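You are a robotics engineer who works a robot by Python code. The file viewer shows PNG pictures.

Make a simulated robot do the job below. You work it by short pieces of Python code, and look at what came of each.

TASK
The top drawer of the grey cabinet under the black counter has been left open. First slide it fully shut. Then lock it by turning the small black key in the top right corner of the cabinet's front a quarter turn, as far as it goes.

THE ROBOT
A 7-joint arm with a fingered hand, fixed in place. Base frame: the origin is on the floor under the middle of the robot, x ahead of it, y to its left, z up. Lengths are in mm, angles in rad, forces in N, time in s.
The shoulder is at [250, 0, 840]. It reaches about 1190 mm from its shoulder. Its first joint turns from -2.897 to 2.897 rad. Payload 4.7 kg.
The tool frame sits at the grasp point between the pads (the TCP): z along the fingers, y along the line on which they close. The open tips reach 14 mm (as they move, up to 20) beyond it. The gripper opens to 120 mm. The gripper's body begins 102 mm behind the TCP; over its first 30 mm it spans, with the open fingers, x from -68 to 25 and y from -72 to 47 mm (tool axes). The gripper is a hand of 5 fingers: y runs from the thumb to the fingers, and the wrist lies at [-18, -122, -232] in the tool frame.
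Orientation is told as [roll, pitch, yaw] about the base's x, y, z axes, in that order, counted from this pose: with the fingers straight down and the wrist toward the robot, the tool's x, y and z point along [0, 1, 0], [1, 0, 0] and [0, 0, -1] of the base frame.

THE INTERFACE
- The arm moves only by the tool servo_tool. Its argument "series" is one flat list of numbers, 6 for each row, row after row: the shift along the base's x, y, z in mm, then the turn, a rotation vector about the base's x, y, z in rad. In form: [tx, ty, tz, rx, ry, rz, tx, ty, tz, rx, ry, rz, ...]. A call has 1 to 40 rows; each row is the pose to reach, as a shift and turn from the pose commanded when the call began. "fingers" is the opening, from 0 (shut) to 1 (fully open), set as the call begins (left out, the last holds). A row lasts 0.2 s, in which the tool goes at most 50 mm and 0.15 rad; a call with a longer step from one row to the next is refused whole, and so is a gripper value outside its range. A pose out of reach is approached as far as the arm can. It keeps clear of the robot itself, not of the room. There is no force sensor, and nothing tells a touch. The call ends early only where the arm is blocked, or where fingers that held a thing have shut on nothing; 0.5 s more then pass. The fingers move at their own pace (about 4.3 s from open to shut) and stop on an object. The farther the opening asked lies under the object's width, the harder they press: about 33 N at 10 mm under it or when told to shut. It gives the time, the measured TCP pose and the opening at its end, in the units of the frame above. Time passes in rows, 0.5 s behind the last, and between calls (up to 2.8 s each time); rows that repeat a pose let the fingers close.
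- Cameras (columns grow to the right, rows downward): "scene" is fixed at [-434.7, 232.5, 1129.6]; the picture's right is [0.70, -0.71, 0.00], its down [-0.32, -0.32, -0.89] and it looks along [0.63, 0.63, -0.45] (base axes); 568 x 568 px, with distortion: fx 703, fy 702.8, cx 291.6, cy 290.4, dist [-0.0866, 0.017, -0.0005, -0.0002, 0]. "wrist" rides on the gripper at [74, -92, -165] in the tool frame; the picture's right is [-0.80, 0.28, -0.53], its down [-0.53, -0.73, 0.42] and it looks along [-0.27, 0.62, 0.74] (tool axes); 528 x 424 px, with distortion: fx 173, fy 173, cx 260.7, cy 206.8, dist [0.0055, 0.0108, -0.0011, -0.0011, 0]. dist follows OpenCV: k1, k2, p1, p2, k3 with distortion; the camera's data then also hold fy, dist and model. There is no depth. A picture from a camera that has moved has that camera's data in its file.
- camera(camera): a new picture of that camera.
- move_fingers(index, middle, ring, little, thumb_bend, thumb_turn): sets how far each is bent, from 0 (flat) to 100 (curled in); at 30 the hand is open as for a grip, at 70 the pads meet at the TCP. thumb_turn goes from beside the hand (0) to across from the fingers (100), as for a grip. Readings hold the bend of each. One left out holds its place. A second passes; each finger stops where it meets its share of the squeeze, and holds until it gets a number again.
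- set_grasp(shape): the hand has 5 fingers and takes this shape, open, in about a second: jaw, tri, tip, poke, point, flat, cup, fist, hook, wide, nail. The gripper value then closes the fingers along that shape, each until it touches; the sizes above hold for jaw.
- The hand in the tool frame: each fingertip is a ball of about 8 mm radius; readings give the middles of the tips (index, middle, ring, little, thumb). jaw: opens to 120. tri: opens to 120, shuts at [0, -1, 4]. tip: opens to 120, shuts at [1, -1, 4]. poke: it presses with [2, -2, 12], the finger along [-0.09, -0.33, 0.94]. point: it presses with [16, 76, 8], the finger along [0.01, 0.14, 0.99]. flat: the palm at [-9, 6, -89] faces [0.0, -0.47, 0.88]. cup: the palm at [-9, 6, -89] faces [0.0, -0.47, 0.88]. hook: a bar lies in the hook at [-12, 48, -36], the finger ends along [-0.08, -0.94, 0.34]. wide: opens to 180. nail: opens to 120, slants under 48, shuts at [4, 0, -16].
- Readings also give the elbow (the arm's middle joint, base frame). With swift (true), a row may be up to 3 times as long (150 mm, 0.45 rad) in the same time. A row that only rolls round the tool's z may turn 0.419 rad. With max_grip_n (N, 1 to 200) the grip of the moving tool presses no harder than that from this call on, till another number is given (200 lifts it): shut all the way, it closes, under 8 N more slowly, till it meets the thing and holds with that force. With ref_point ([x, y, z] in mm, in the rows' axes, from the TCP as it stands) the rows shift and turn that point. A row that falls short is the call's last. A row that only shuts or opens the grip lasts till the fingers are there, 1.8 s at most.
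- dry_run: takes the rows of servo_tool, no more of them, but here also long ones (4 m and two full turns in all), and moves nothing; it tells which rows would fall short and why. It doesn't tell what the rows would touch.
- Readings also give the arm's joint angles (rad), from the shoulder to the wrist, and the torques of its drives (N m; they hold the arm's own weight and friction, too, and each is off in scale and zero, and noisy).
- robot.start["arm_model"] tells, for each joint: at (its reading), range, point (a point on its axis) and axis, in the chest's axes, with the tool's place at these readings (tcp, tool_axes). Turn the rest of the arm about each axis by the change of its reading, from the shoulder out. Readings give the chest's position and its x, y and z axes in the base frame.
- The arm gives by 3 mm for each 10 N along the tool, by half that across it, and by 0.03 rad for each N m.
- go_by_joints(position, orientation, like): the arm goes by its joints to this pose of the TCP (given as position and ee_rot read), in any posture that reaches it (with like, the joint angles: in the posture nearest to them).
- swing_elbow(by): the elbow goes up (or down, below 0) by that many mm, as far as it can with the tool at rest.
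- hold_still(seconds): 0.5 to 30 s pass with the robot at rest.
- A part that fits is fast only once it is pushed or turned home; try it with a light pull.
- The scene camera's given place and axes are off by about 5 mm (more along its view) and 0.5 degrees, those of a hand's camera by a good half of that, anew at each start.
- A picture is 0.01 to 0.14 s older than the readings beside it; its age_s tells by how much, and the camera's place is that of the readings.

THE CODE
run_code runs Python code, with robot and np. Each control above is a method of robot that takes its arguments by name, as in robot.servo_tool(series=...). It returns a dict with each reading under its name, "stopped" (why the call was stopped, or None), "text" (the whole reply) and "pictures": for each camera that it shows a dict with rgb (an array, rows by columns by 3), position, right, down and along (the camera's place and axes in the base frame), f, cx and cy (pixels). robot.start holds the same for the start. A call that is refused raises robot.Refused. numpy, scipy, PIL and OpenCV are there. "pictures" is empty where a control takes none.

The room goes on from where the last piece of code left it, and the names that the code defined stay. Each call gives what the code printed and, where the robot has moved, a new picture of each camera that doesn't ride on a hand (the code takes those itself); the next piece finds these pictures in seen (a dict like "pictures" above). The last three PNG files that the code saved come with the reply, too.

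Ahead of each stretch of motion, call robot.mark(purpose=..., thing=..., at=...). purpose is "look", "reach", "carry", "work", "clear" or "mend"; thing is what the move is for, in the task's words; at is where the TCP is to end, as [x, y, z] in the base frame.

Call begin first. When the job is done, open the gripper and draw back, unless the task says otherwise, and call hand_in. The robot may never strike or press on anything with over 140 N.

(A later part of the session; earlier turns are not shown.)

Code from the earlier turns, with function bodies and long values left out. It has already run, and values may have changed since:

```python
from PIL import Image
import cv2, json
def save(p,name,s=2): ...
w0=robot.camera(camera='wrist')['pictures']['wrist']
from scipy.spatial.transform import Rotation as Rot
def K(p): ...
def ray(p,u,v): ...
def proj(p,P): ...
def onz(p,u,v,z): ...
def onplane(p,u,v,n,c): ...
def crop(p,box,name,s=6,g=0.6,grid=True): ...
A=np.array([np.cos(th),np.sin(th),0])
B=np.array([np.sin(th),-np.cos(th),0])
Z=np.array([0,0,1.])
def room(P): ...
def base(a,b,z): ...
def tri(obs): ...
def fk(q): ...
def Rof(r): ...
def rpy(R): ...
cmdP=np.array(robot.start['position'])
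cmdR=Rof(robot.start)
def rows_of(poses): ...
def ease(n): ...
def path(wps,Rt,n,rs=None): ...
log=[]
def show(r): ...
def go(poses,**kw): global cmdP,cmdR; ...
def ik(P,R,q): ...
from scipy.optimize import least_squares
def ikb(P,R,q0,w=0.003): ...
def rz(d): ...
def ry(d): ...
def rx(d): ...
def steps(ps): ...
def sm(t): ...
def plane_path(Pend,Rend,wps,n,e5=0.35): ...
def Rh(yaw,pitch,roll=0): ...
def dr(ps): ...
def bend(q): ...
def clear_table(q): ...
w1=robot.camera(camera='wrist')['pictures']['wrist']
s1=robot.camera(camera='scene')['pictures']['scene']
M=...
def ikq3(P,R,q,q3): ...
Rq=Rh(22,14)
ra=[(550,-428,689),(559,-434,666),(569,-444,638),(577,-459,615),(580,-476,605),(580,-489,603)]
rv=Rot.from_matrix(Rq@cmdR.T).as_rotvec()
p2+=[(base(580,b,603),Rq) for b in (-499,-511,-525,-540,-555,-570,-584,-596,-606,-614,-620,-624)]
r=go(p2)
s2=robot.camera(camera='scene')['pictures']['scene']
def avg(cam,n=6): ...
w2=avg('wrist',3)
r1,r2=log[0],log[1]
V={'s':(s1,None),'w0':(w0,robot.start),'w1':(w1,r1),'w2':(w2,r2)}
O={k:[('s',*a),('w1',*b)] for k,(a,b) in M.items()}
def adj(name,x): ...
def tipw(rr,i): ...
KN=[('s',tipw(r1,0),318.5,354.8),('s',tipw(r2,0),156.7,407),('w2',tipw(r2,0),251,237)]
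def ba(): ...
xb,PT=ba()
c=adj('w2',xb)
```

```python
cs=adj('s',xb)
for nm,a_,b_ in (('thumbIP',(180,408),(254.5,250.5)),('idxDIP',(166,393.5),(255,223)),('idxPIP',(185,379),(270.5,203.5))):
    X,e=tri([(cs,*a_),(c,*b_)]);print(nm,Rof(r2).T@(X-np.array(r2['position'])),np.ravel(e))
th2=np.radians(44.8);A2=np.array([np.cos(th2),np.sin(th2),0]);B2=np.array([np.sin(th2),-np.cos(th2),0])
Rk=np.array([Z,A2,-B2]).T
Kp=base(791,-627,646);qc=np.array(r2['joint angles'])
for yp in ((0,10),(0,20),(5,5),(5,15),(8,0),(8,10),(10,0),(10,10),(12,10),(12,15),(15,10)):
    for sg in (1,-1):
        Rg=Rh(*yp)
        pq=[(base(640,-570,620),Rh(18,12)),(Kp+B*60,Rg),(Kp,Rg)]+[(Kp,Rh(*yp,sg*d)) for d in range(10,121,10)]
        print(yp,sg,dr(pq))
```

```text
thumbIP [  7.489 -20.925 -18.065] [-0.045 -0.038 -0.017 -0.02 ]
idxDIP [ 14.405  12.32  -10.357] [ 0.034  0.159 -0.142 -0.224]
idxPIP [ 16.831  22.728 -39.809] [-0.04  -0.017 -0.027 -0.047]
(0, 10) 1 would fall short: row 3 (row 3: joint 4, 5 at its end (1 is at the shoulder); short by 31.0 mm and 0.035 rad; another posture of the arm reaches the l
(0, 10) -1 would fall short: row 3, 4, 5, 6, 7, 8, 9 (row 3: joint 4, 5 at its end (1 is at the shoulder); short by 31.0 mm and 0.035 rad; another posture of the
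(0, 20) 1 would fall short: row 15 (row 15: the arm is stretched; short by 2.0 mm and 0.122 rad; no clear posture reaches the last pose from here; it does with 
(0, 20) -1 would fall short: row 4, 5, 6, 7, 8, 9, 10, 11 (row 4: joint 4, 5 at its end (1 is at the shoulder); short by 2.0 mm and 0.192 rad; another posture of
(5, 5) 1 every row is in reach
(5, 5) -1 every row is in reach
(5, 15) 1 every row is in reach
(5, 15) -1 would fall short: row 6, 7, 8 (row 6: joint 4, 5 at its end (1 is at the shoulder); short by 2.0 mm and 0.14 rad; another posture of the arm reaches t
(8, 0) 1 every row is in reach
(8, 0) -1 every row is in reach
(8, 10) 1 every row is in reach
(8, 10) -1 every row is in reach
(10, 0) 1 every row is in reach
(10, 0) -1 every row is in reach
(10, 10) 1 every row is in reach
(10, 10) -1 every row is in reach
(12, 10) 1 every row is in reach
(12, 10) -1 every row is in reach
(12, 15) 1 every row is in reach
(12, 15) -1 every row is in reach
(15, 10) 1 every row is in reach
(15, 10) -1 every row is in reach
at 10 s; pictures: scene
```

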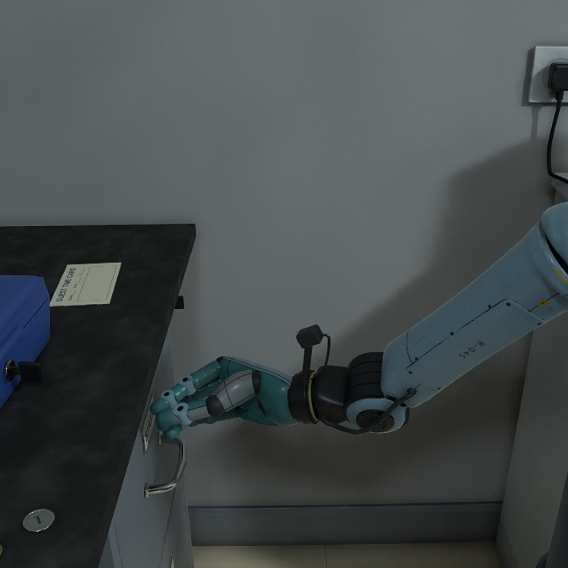

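```python
Rg=Rh(8,10)
p3=path([base(605,-592,608),base(700,-572,630),base(790,-580,646)],Rg,10)
print(steps(p3),dr(p3))
robot.mark(purpose='reach',thing='small black key',at=[float(x) for x in Kp])
r=go(p3,fingers=0.5)
print(clear_table(r['joint angles']))
if r['stopped'] is None:
    r3=robot.set_grasp(shape='tip');show(r3)
w3=avg('wrist',3);s3=avg('scene',3)
crop(w3,(0,0,528,424),'w1.png',2,0.8);crop(s3,(150,240,300,360),'s1.png',7,0.6);crop(w3,(205,180,285,250),'c1.png',13,0.7)
```

```text
(np.float64(32.350570828693755), 0.0337846646540703) every row is in reach
stopped None t 13.0 room [ 789.774 -579.943  646.2  ] cmd [ 790. -580.  646.] rot err(room) [-0.003  0.001  0.005] w 59.0
bend [50.0, 50.0, 50.0, 50.0, 52.0, 100.0]
fingertips [[6.7, 37.7, 4.2], [-12.8, 37.8, 4.6], [-32.8, 38.7, -0.2], [-50.1, 42.0, -14.1], [0.3, -40.3, 3.4]]
joint angles [-1.564, 0.686, 1.133, 0.478, 2.653, 0.623, -1.295]
joint torques [-1.34, -40.03, -32.99, -18.62, 0.43, 1.75, -0.07]
elbow [449.966 -86.246 929.2  ]
130
stopped None t 13.9 room [ 789.492 -580.086  646.4  ] cmd [ 790. -580.  646.] rot err(room) [-0.004  0.001  0.004] w 114.7
bend [30.0, 91.0, 93.0, 93.0, 34.0, 98.0]
fingertips [[0.2, 67.7, 3.5], [-11.2, -5.4, -53.0], [-29.0, -9.3, -61.5], [-43.4, -10.5, -68.6], [0.0, -69.4, 2.5]]
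joint angles [-1.566, 0.684, 1.134, 0.478, 2.656, 0.621, -1.299]
joint torques [-1.01, -39.13, -33.49, -18.27, 0.39, 1.76, -0.05]
elbow [447.709 -87.389 927.   ]
at 14 s; pictures: scene, w1.png, s1.png, c1.png
```

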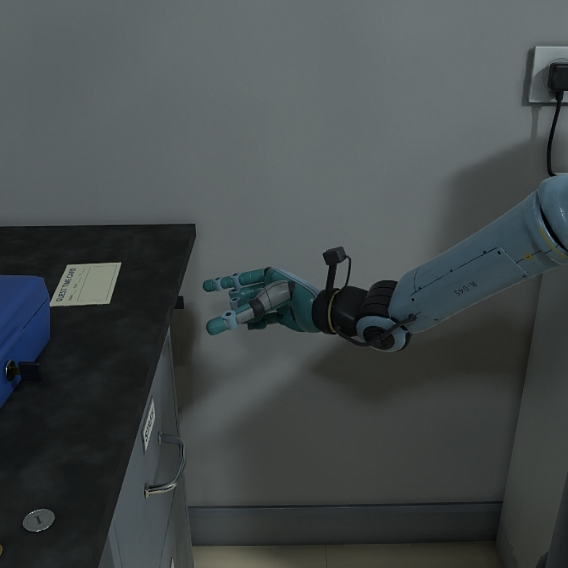

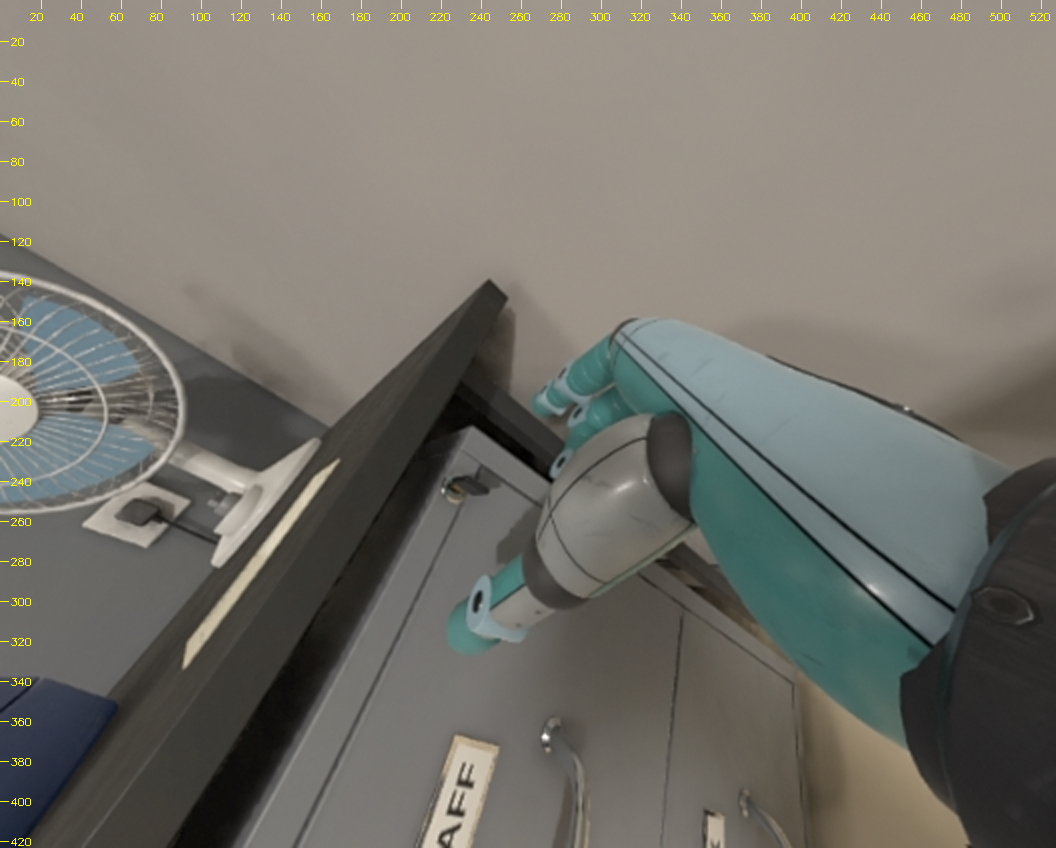

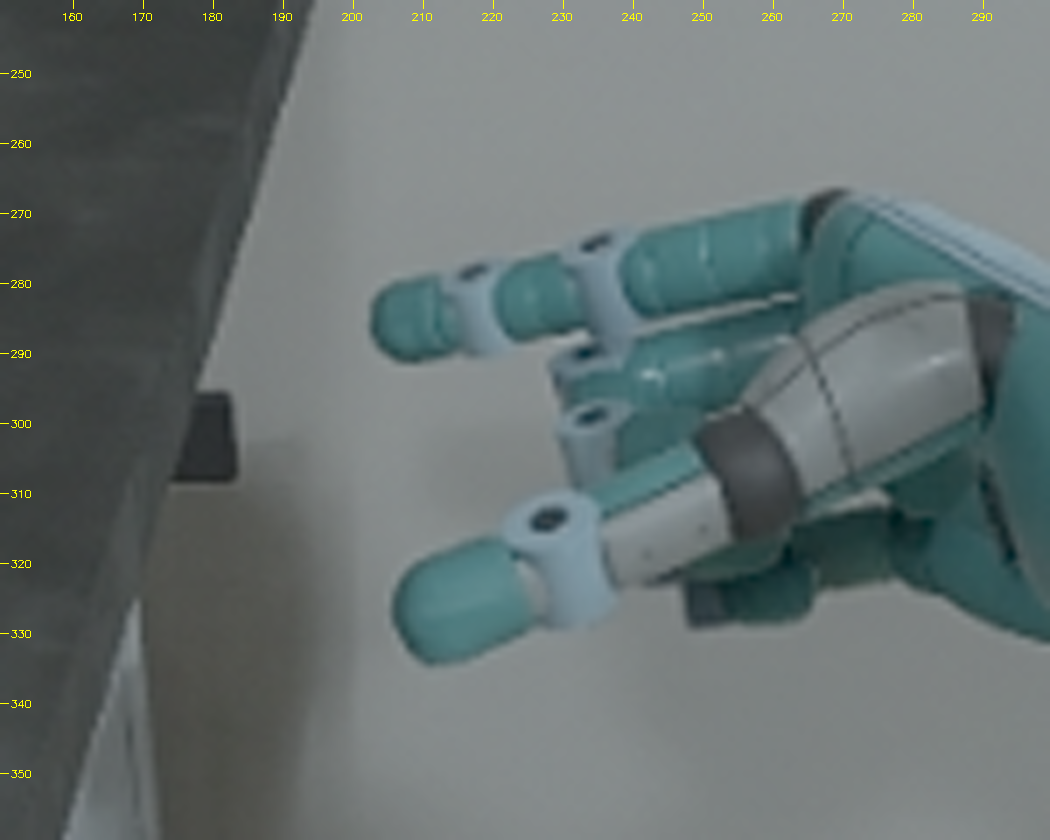

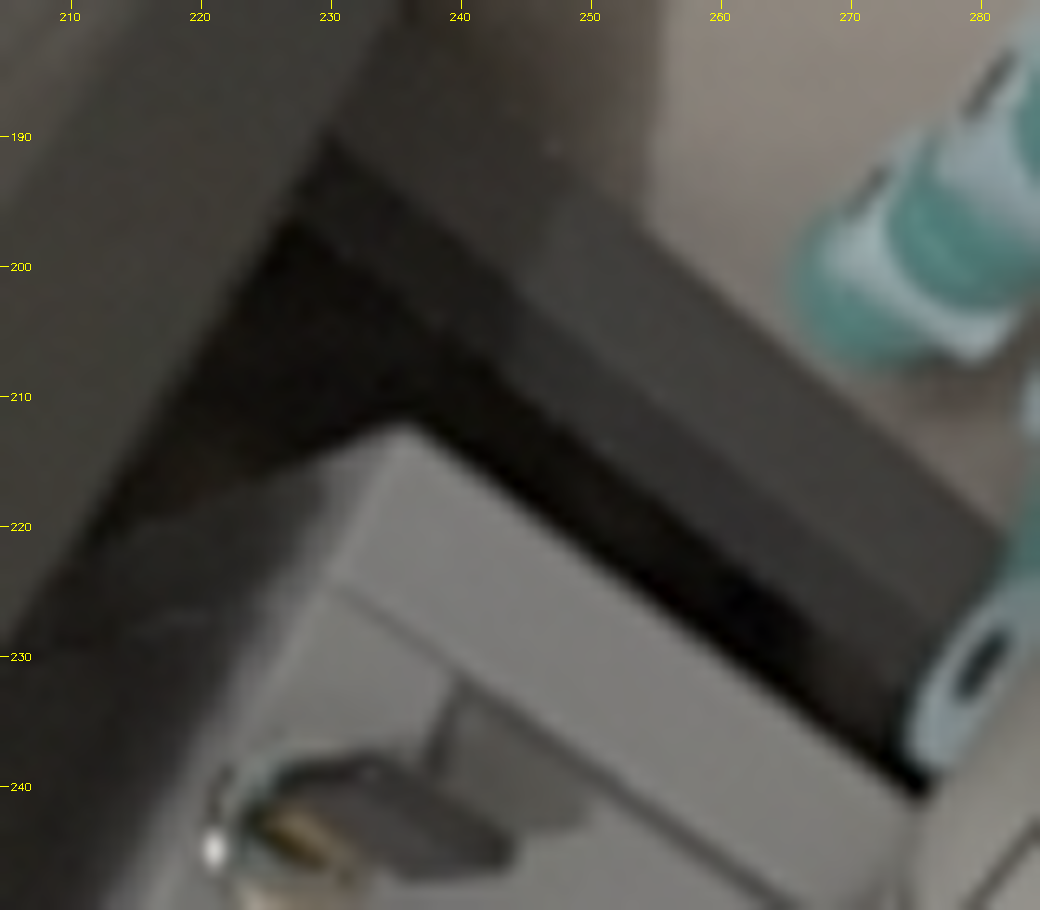

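```python
V['w3']=(w3,r3)
O['TR'].append(('w3',235.6,211.6))
O['counter top'].append(('w3',244,138.5));O['counter bot'].append(('w3',253.5,148.3))
O['keytop'].append(('w3',233.6,238.3));O['keybot'].append(('w3',243.3,246.6))
KN+=[('s',tipw(r3,0),208,285.4),('s',tipw(r3,4),212.6,326.6),('w3',tipw(r3,0),271,201.7),('w3',tipw(r3,4),234.5,314.5)]
xb,PT=ba()
c3=adj('w3',xb);cs=adj('s',xb)
for n_,X,u,v in KN:print(n_,proj(adj(n_,xb),X)[0]-[u,v])
def box(C,R=np.eye(3),h=(2.5,10,10)): return np.array([C+R@(i*h[0]*A2+j*h[1]*B2+k*h[2]*Z) for i in(-1,1) for j in(-1,1) for k in(-1,1)])
def over(p,bx,pts,name,s=20,g=0.7):
    crop(p,bx,name,s,g);a=np.array(Image.open(name));uv=(proj(p,pts)-bx[:2]+.5)*s
    for i in range(8):
        for m in(1,2,4):
            if i&m==0:cv2.line(a,tuple(int(t) for t in uv[i]),tuple(int(t) for t in uv[i|m]),(255,0,0),1)
    Image.fromarray(a).save(name)
Kc=(PT['keytop']+PT['keybot']+2.5*A2)/2-10*B2;print(room(Kc))
over(c3,(212,225,252,265),box(Kc),'c1.png');over(adj('w2',xb),(280,72,320,112),box(Kc),'c2.png');over(cs,(160,282,200,322),box(Kc),'c3.png')
```

```text
cost 16.284144613698334 [ 1.451  6.611  0.464  0.005  0.002 -0.008 -0.52   1.984  1.358 -0.002
 -0.006  0.003]
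counter top [ 934.517 -615.825  717.039]
counter bot [ 932.995 -614.915  696.271]
dr far out [ 816.457 -505.413  633.927]
dr far in [ 817.597 -520.209  633.297]
dr near out [ 426.829 -509.447  634.151]
dr near in [ 426.289 -523.002  634.648]
card1 [ 784.508 -705.327  717.561]
card2 [ 655.535 -694.689  717.59 ]
card3 [ 775.091 -780.613  719.787]
tablefar [936.239 -39.138 796.739]
TL [ 403.612 -658.972  658.393]
TR [ 845.084 -655.663  657.65 ]
inTL [ 427.209 -655.146  638.633]
lock [ 790.264 -653.091  646.779]
keytop [ 794.613 -622.546  656.547]
keybot [ 792.267 -622.453  637.208]
handle [ 563.288 -656.076  489.938]
s [0.434 1.455]
s [1.893 1.343]
w2 [1.275 0.937]
s [-0.881 -0.718]
s [-0.523 -1.261]
w3 [-1.283  0.055]
w3 [-1.322 -3.127]
[ 794.777 -632.488  646.878]
at 14 s; pictures: c1.png, c2.png, c3.png
```

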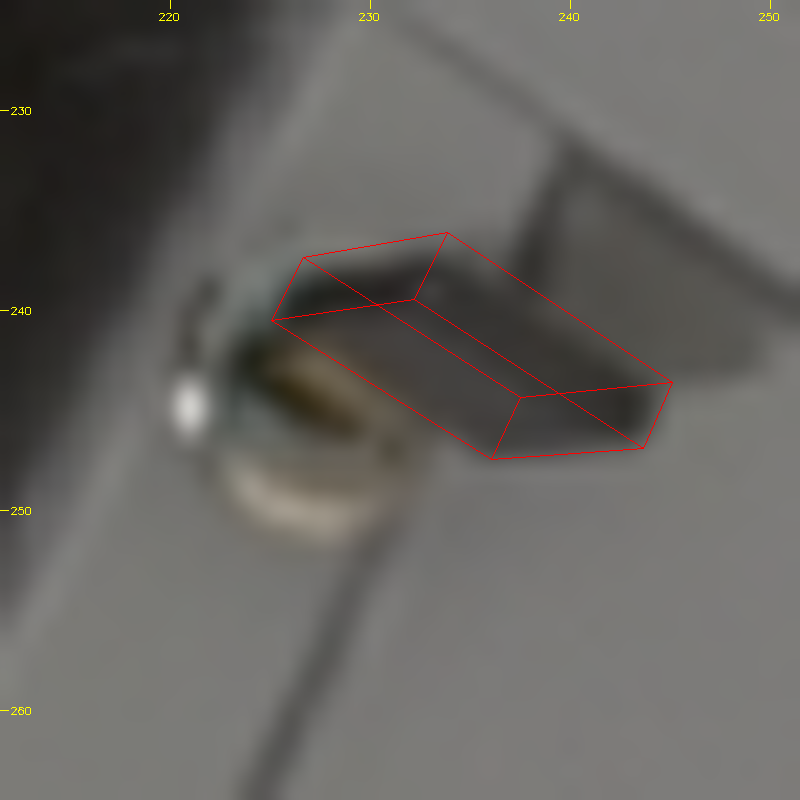

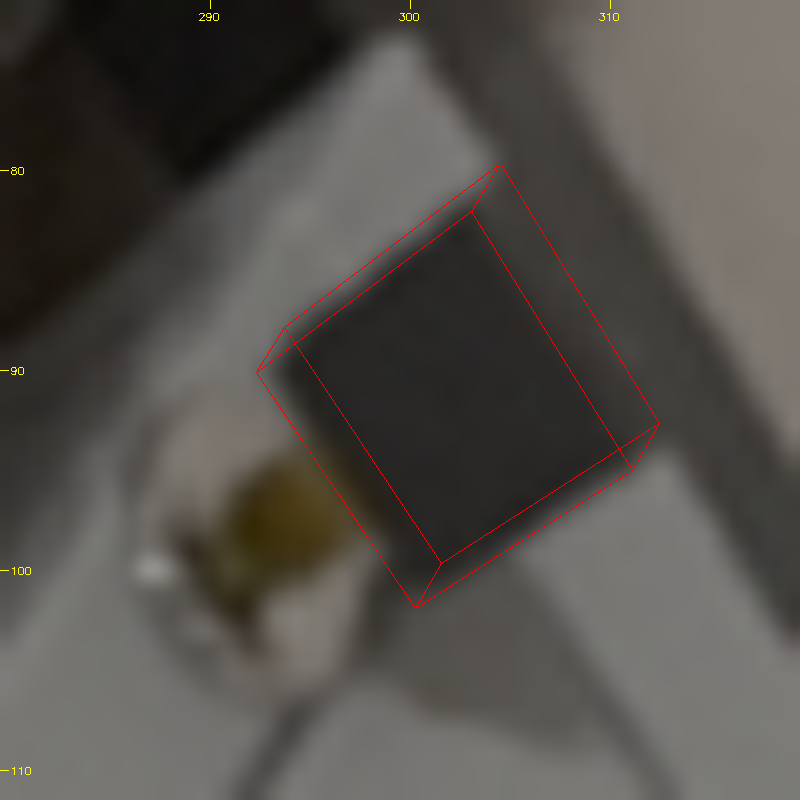

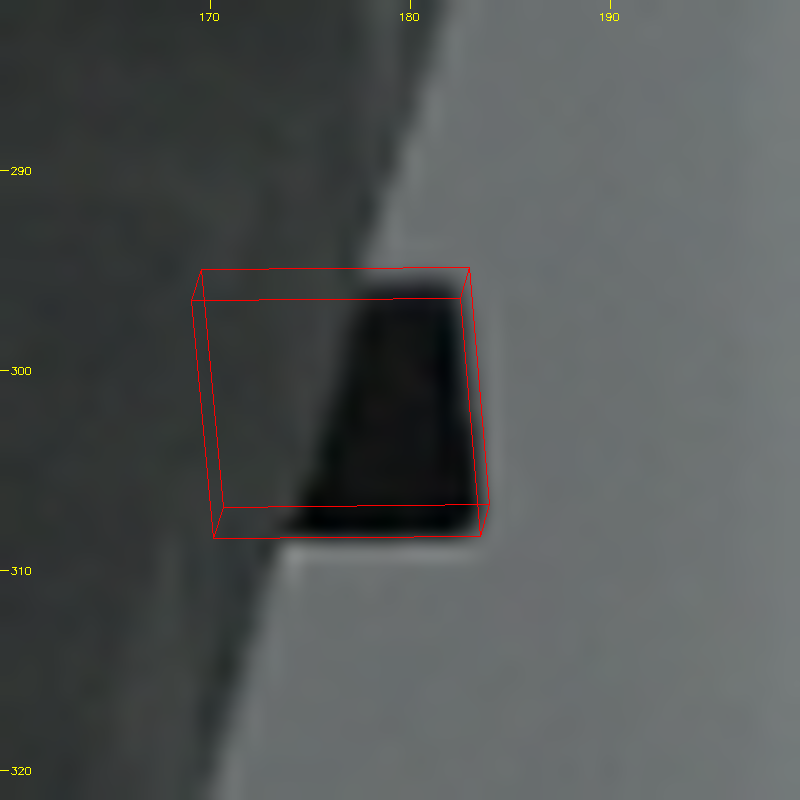

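```python
Kc=base(794,-633.5,646.5);pin=np.array([0.5,-1,4.])
Pg=Kc-Rg@pin
p4=path([Pg],Rg,13)
print(steps(p4),dr(p4))
robot.mark(purpose='reach',thing='small black key',at=[float(x) for x in Pg])
r4=go(p4,fingers=0.2)
print(clear_table(r4['joint angles']))
rr=robot.camera(camera='wrist');print(rr['text'])
w4=avg('wrist',3);s4=avg('scene',3)
V['w4']=(w4,r4)
crop(s4,(150,260,240,345),'s1.png',10,0.6);over(adj('w4',xb),(225,205,295,285),box(Kc+B),'c1.png',12,0.7)
print(room(tipw(r4,0)),room(tipw(r4,4)))
```

```text
(np.float64(4.987755231622197), 1.387778780781446e-17) every row is in reach
stopped None t 16.9 room [ 794.837 -628.566  647.5  ] cmd [ 795.513 -629.636  646.671] rot err(room) [-0.002  0.     0.004] w 23.9
bend [62.0, 93.0, 95.0, 96.0, 62.0, 100.0]
fingertips [[0.1, 19.0, 5.3], [-10.0, -5.1, -56.3], [-30.3, -9.3, -66.5], [-43.2, -10.5, -72.6], [0.2, -21.5, 2.8]]
joint angles [-1.604, 0.817, 1.012, 0.398, 2.674, 0.548, -1.288]
joint torques [-1.45, -41.98, -34.15, -19.35, 0.43, 1.69, -0.12]
elbow [ 453.453 -117.553  904.7  ]
131
taken
[ 812.955 -636.261  646.221] [ 773.156 -628.496  647.726]
at 17 s; pictures: scene, s1.png, c1.png
```

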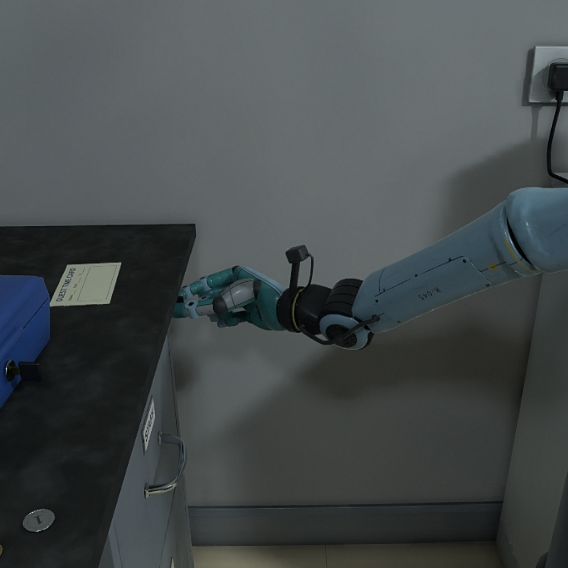

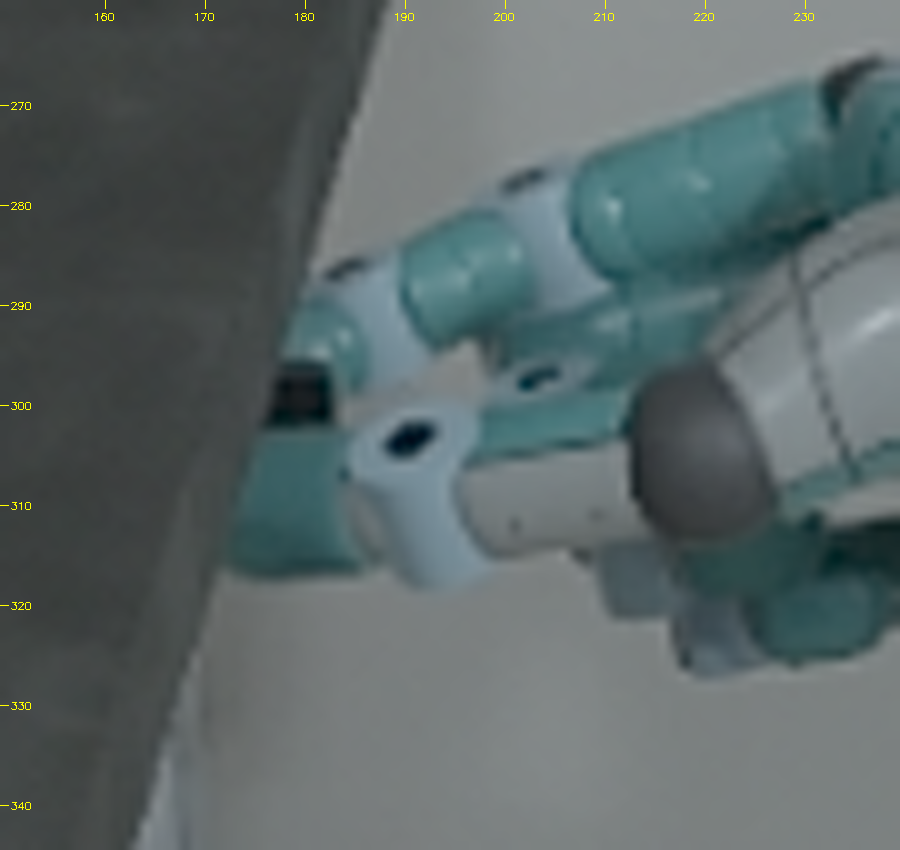

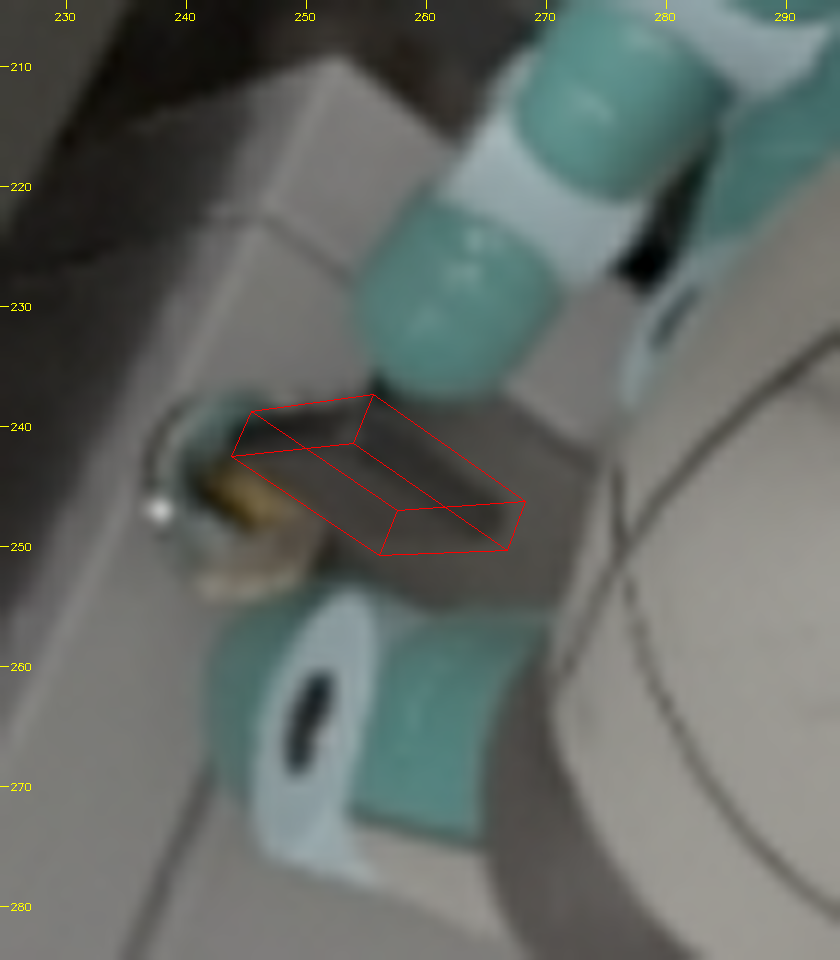

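```python
Pg2=Pg-0.8*B2
r5=go([(Pg2,Rg)]*4,fingers=0.0,max_grip_n=25)
Kc=Kc-0.8*B2
def look(rr,name,ang=0):
    w=avg('wrist',3);s=avg('scene',3);V[name]=(w,rr)
    crop(s,(150,260,240,345),'s1.png',10,0.6)
    Rb=Rot.from_rotvec(-B2*np.radians(ang)).as_matrix()
    over(adj(name,xb),(225,210,285,275),box(base(794,-633,646.5),Rb,(2.2,9.5,9.5)),'c1.png',14,0.7)
    crop(w,(225,210,285,275),'c2.png',14,0.7)
    print('tips',room(tipw(rr,0)),room(tipw(rr,4)),'clear',clear_table(rr['joint angles']))
look(r5,'w5')
```

```text
stopped None t 19.8 room [ 794.56  -629.557  645.8  ] cmd [ 795.52  -630.436  646.671] rot err(room) [-0.005  0.002  0.004] w 1.8
bend [70.0, 100.0, 100.0, 100.0, 69.0, 100.0]
fingertips [[2.0, 7.4, 4.5], [-9.6, -2.8, -69.0], [-29.9, -5.2, -78.1], [-43.4, -6.2, -83.9], [0.1, -10.1, 3.2]]
joint angles [-1.607, 0.817, 1.014, 0.394, 2.683, 0.543, -1.295]
joint torques [-0.03, -45.56, -36.21, -20.74, 0.54, 2.34, 0.05]
elbow [ 450.622 -117.002  904.2  ]
tips [ 801.289 -635.278  646.802] [ 784.122 -631.363  645.565] clear 132
at 20 s; pictures: scene, s1.png, c1.png, c2.png
```

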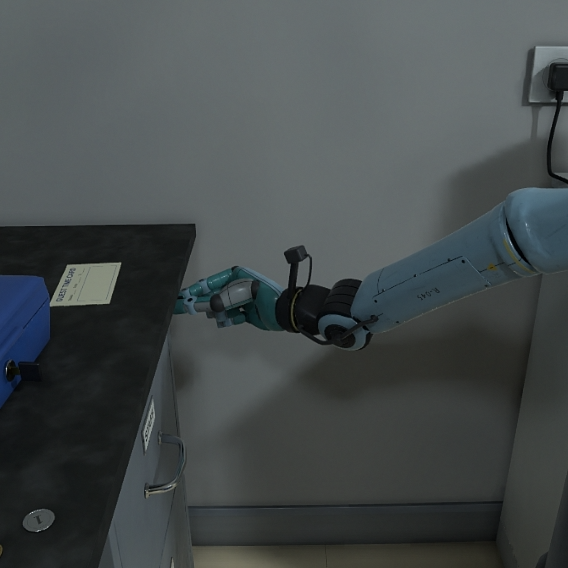

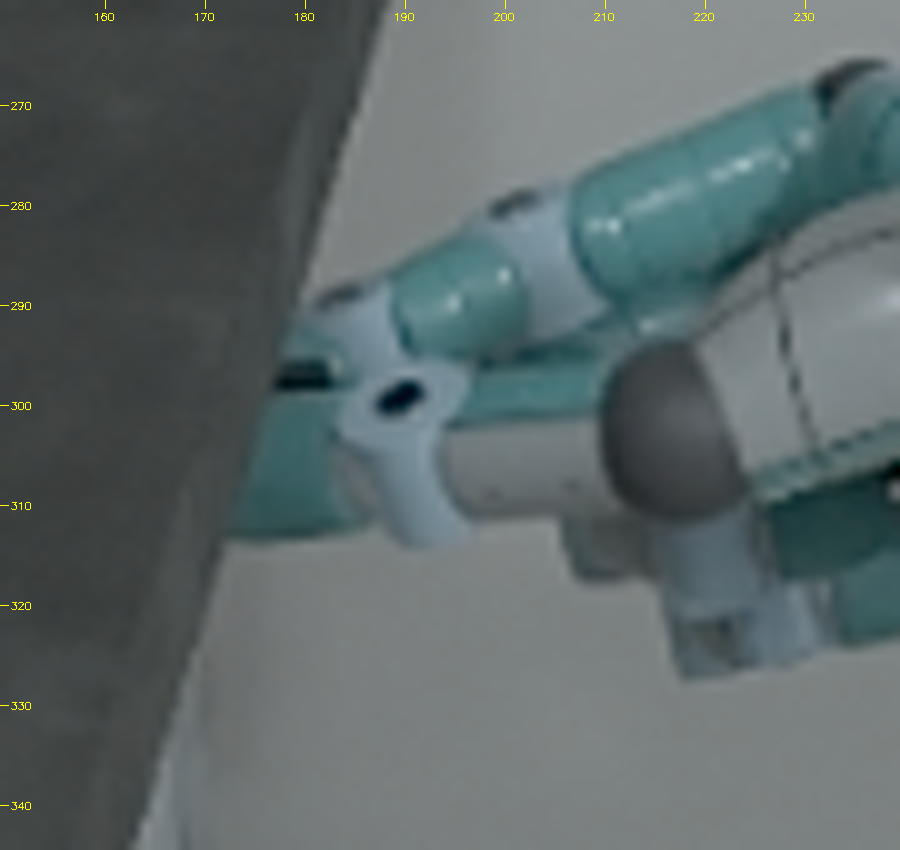

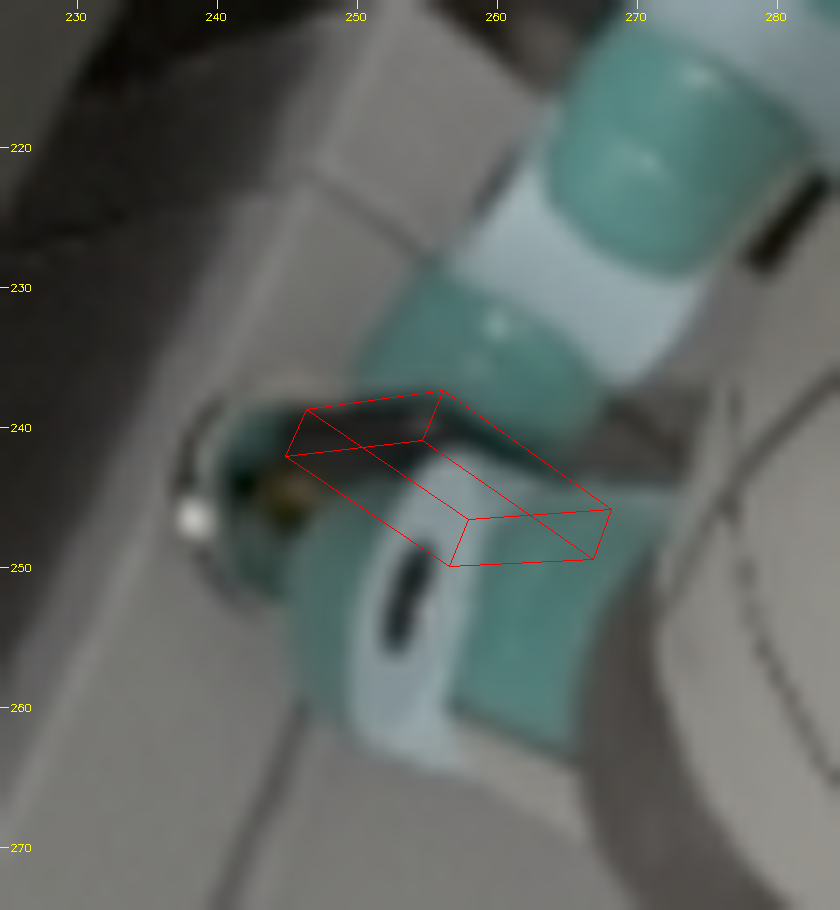

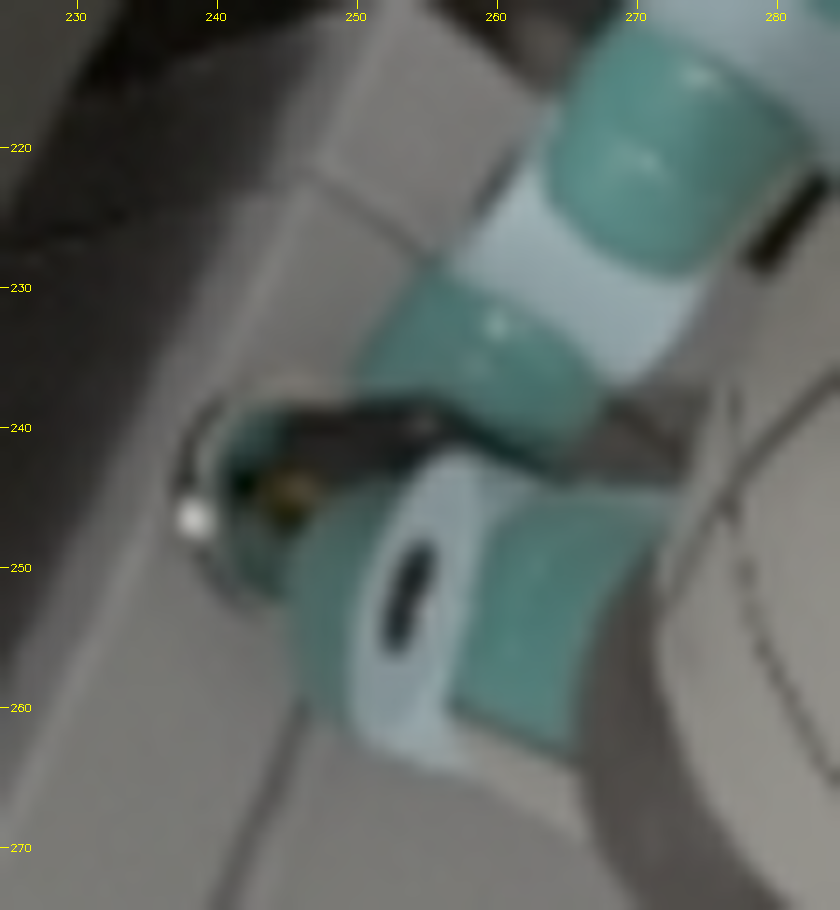

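```python
Kax=base(793.6,-634,646.4);Pa,Ra=cmdP.copy(),cmdR.copy()
def turn(d):
    Q=Rot.from_rotvec(-B2*np.radians(d)).as_matrix();return (Kax+Q@(Pa-Kax),Q@Ra)
print(dr([turn(d) for d in range(5,116,5)]),'|',dr([turn(-d) for d in range(5,116,5)]))
robot.mark(purpose='work',thing='small black key',at=[float(x) for x in turn(90)[0]])
r6=go([turn(d) for d in (4,10,16,20)])
look(r6,'w6',20)
```

```text
every row is in reach | every row is in reach
stopped None t 21.2 room [ 794.632 -629.911  645.8  ] cmd [ 795.495 -630.436  645.988] rot err(room) [ 0.003  0.006 -0.007] w 2.1
bend [70.0, 100.0, 100.0, 100.0, 68.0, 100.0]
fingertips [[3.6, 5.4, 4.2], [-9.6, -2.8, -69.0], [-29.9, -5.2, -78.1], [-43.4, -6.2, -83.9], [-2.7, -10.3, 2.2]]
joint angles [-1.597, 0.822, 0.85, 0.578, 2.424, 0.459, -0.777]
joint torques [1.47, -45.35, -36.65, -19.56, 0.8, 1.75, 0.08]
elbow [ 465.363 -123.43   936.9  ]
tips [ 800.108 -635.284  646.75 ] [ 783.806 -630.344  646.704] clear 160
at 21 s; pictures: scene, s1.png, c1.png, c2.png
```

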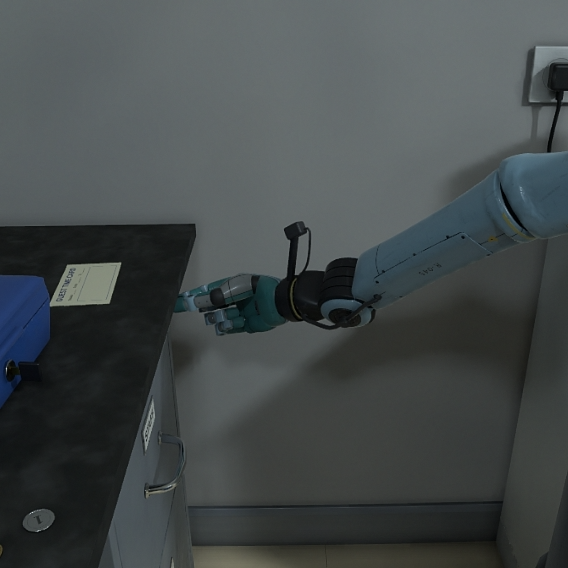

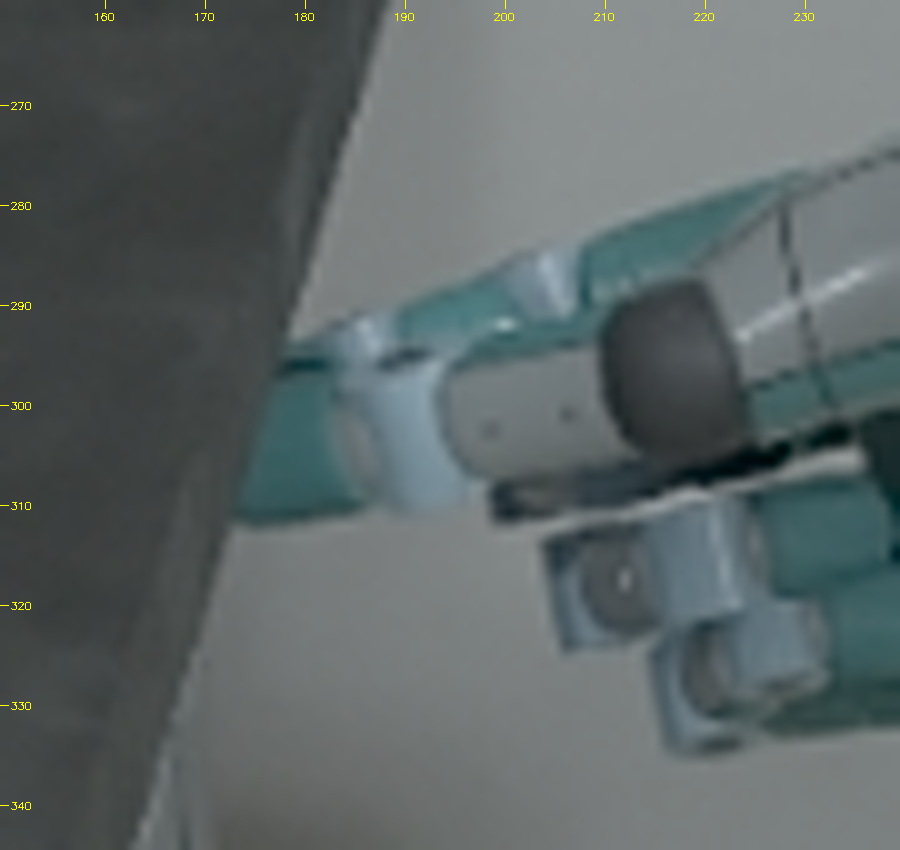

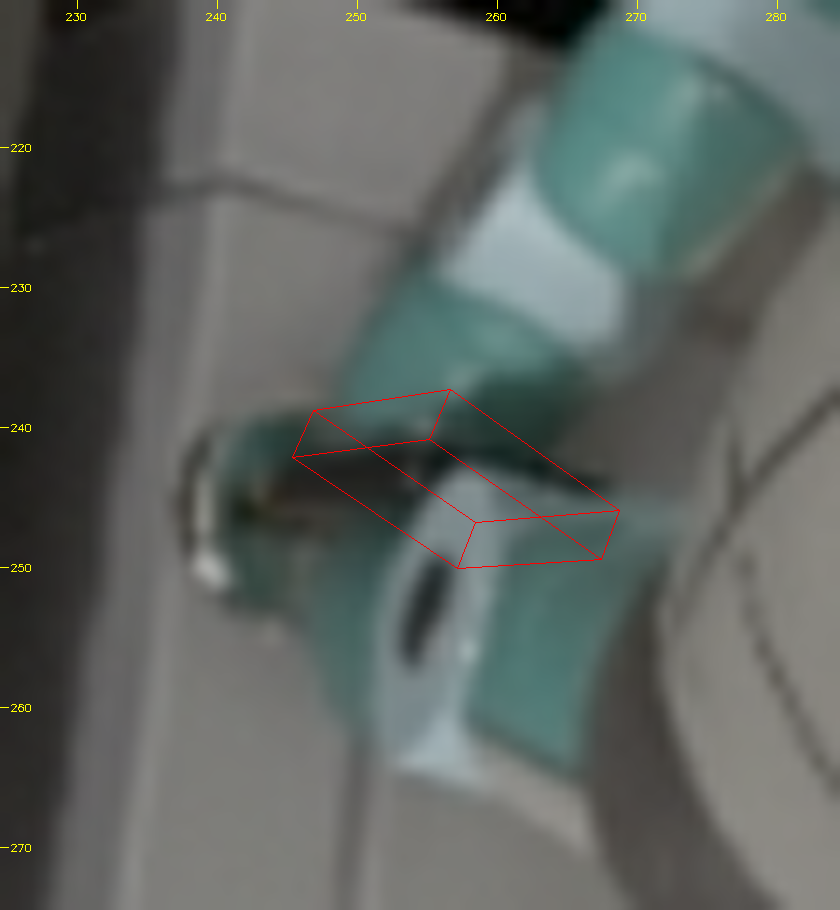

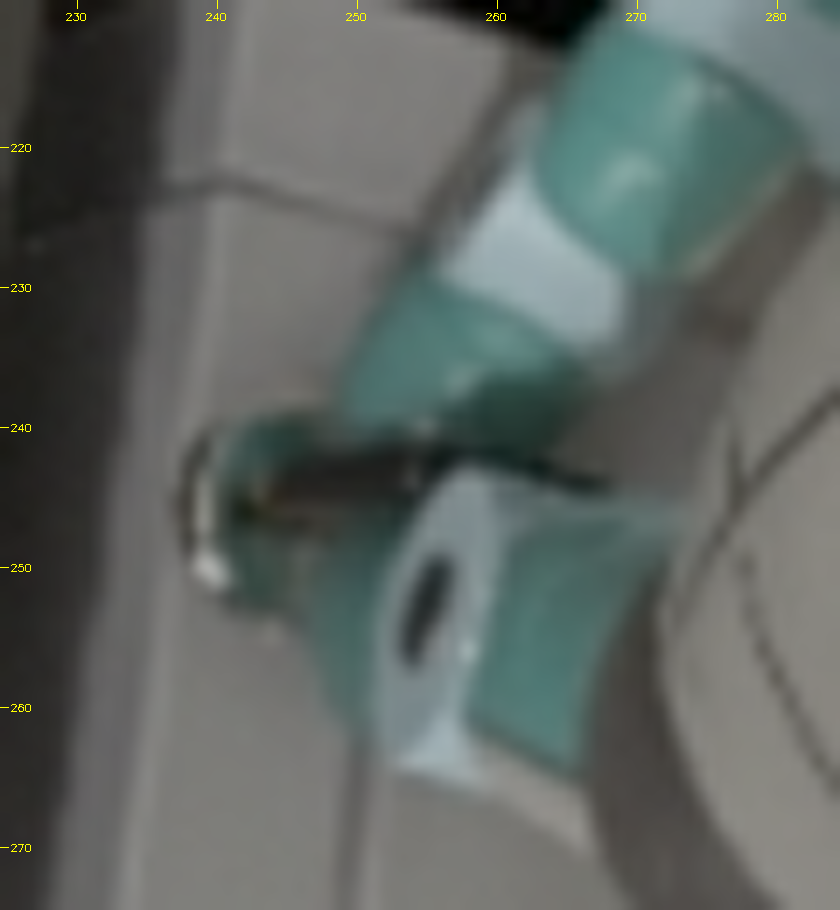

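```python
over(adj('w6',xb),(225,210,285,275),box(base(794,-633,646.5),np.eye(3),(2.2,9.5,9.5)),'c1.png',14,0.7)
q=np.array(r5['joint angles'])
for d in (4,10,16,20): q,e=ikb(*turn(d),q)
print('model',q,'real',r6['joint angles'])
q=np.array(r6['joint angles'])
for d in range(10,-121,-10):
    q,e=ikb(*turn(d),q);out=[]
    for q3 in (0.8,0.6,0.4,0.2,0.0):
        qq,e2=ikq3(*turn(d),q,q3);out.append((round(float(qq[2]),2),clear_table(qq),round(fk(qq)[2][3][2]),round(float(qq[4]),2)))
    print(d,q,round(e,3),clear_table(q),round(fk(q)[2][3][2]),out)
```

```text
model [-1.595  0.828  0.833  0.595  2.409  0.464 -0.762] real [-1.597, 0.822, 0.85, 0.578, 2.424, 0.459, -0.777]
10 [-1.602  0.813  0.941  0.486  2.567  0.494 -1.046] 0.0 146 921 [(0.8, 164, 941, 2.62), (0.6, 185, 962, 2.66), (0.4, 200, 977, 2.69), (0.2, 211, 986, 2.71), (0.0, 216, 992, 2.72)]
0 [-1.608  0.82   1.005  0.409  2.692  0.551 -1.302] 0.0 133 904 [(0.8, 160, 934, 2.74), (0.6, 180, 954, 2.77), (0.4, 196, 969, 2.79), (0.2, 206, 978, 2.8), (0.0, 212, 984, 2.81)]
-10 [-1.611  0.841  1.042  0.347  2.773  0.625 -1.519] 0.0 122 888 [(0.8, 153, 924, 2.82), (0.6, 174, 944, 2.84), (0.52, 181, 950, 2.84), (0.52, 181, 951, 2.84), (0.52, 181, 951, 2.84)]
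-20 [-1.611  0.873  1.061  0.293  2.816  0.706 -1.702] 0.0 111 870 [(0.89, 134, 899, 2.84), (0.89, 134, 899, 2.84), (0.89, 134, 899, 2.84), (0.89, 134, 900, 2.84), (0.89, 134, 900, 2.84)]
-30 [-1.609  0.915  1.065  0.241  2.828  0.789 -1.861] 0.0 101 853 [(0.97, 113, 871, 2.84), (0.97, 113, 871, 2.84), (0.97, 113, 871, 2.84), (0.97, 113, 871, 2.84), (0.97, 113, 871, 2.84)]
-40 [-1.604  0.965  1.057  0.19   2.818  0.87  -2.001] 0.0 92 834 [(0.86, 116, 872, 2.84), (0.86, 116, 872, 2.84), (0.86, 116, 872, 2.84), (0.85, 116, 872, 2.84), (0.85, 116, 872, 2.84)]
-50 [-1.597  1.022  1.037  0.139  2.79   0.946 -2.129] 0.0 84 815 [(0.8, 110, 861, 2.82), (0.6, 131, 884, 2.83), (0.4, 149, 900, 2.83), (0.2, 161, 910, 2.84), (0.0, 168, 915, 2.84)]
-60 [-1.588  1.085  1.004  0.09   2.747  1.017 -2.247] 0.0 79 796 [(0.8, 97, 840, 2.77), (0.6, 118, 865, 2.78), (0.4, 136, 882, 2.79), (0.2, 149, 893, 2.79), (0.0, 156, 899, 2.8)]
-70 [-1.577  1.151  0.955  0.055  2.694  1.086 -2.361] 0.0 75 779 [(0.8, 85, 817, 2.71), (0.6, 106, 846, 2.73), (0.4, 124, 864, 2.73), (0.2, 136, 876, 2.74), (0.0, 144, 882, 2.74)]
-80 [-1.565  1.213  0.883  0.055  2.634  1.159 -2.476] 0.0 73 766 [(0.8, 78, 790, 2.65), (0.6, 94, 825, 2.66), (0.4, 112, 846, 2.67), (0.2, 125, 858, 2.67), (0.0, 132, 865, 2.67)]
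-90 [-1.552  1.277  0.803  0.055  2.565  1.224 -2.587] 0.0 70 755 [(0.8, 71, 756, 2.57), (0.6, 86, 803, 2.59), (0.4, 101, 827, 2.59), (0.2, 114, 841, 2.6), (0.0, 121, 849, 2.6)]
-100 [-1.539  1.341  0.718  0.055  2.49   1.28  -2.696] 0.0 69 744 [(0.72, 69, 744, 2.49), (0.6, 80, 777, 2.5), (0.4, 93, 807, 2.51), (0.2, 104, 824, 2.52), (0.0, 111, 832, 2.52)]
-110 [-1.526  1.406  0.628  0.055  2.409  1.327 -2.803] 0.0 68 733 [(0.63, 68, 733, 2.41), (0.6, 71, 745, 2.41), (0.4, 87, 787, 2.43), (0.2, 96, 807, 2.43), (0.0, 102, 817, 2.43)]
-120 [-1.514  1.471  0.533  0.055  2.323  1.366 -2.907] 0.0 68 723 [(0.53, 68, 723, 2.32), (0.53, 68, 723, 2.32), (0.4, 80, 763, 2.34), (0.4, 80, 763, 2.34), (0.4, 80, 763, 2.34)]
at 21 s; pictures: c1.png
```

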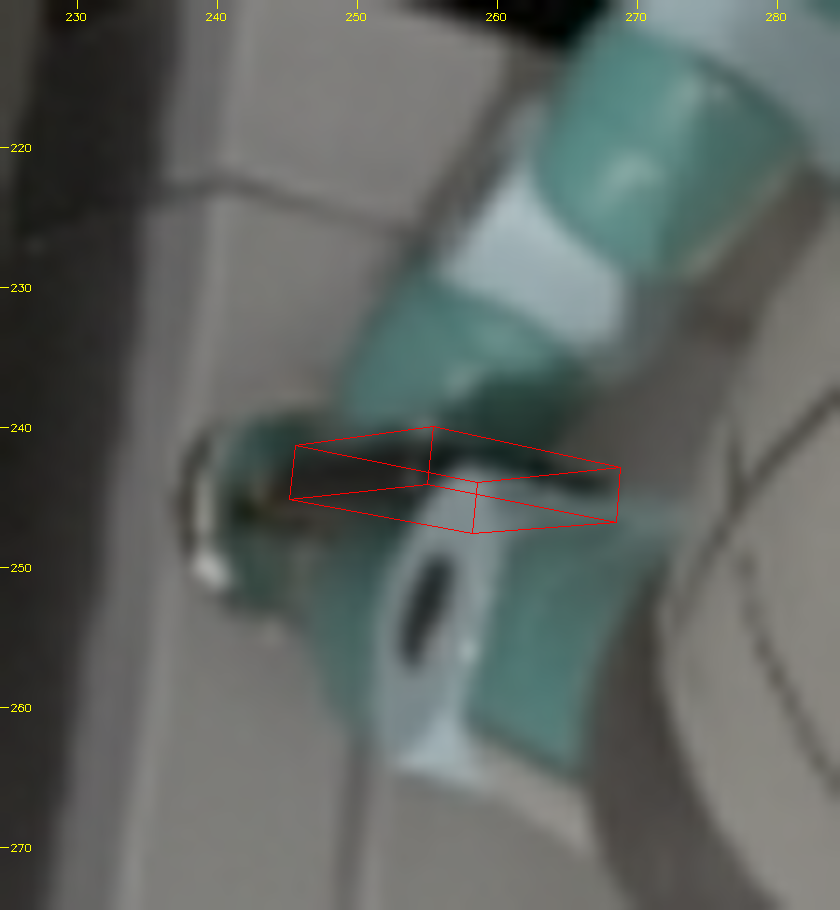

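```python
def clear_table(q):
    pts=room(fk(q)[2]);best=1e9
    for i in (2,3,4,5):
        for t in np.linspace(0,1,30):
            x=pts[i]*(1-t)+pts[i+1]*t
            best=min(best,np.linalg.norm([max(0,508-x[0]),max(0,-50-x[1]),max(0,x[2]-800)]))
    return round(best)
q=np.array(r6['joint angles'])
for d in range(10,-31,-10): q,e=ikb(*turn(d),q);print(d,clear_table(q))
if clear_table(q)>88:
    r7=go([turn(d) for d in (15,8,0,-8,-16,-23,-28)])
    look(r7,'w7',-28)
```

```text
10 146
0 133
-10 122
-20 111
-30 101
stopped None t 23.6 room [ 795.626 -630.613  646.1  ] cmd [ 795.165 -630.439  647.556] rot err(room) [-0.006 -0.002 -0.006] w 1.8
bend [70.0, 100.0, 100.0, 100.0, 68.0, 100.0]
fingertips [[1.8, 6.9, 4.7], [-9.6, -2.8, -69.0], [-29.9, -5.2, -78.1], [-43.4, -6.2, -83.9], [4.0, -10.2, 2.7]]
joint angles [-1.609, 0.904, 1.054, 0.271, 2.833, 0.771, -1.836]
joint torques [-1.93, -47.93, -38.32, -22.73, 0.4, 3.41, 0.16]
elbow [ 448.845 -115.243  857.6  ]
tips [ 800.799 -636.399  649.663] [ 784.656 -632.696  644.475] clear 105
at 24 s; pictures: scene, s1.png, c1.png, c2.png
```

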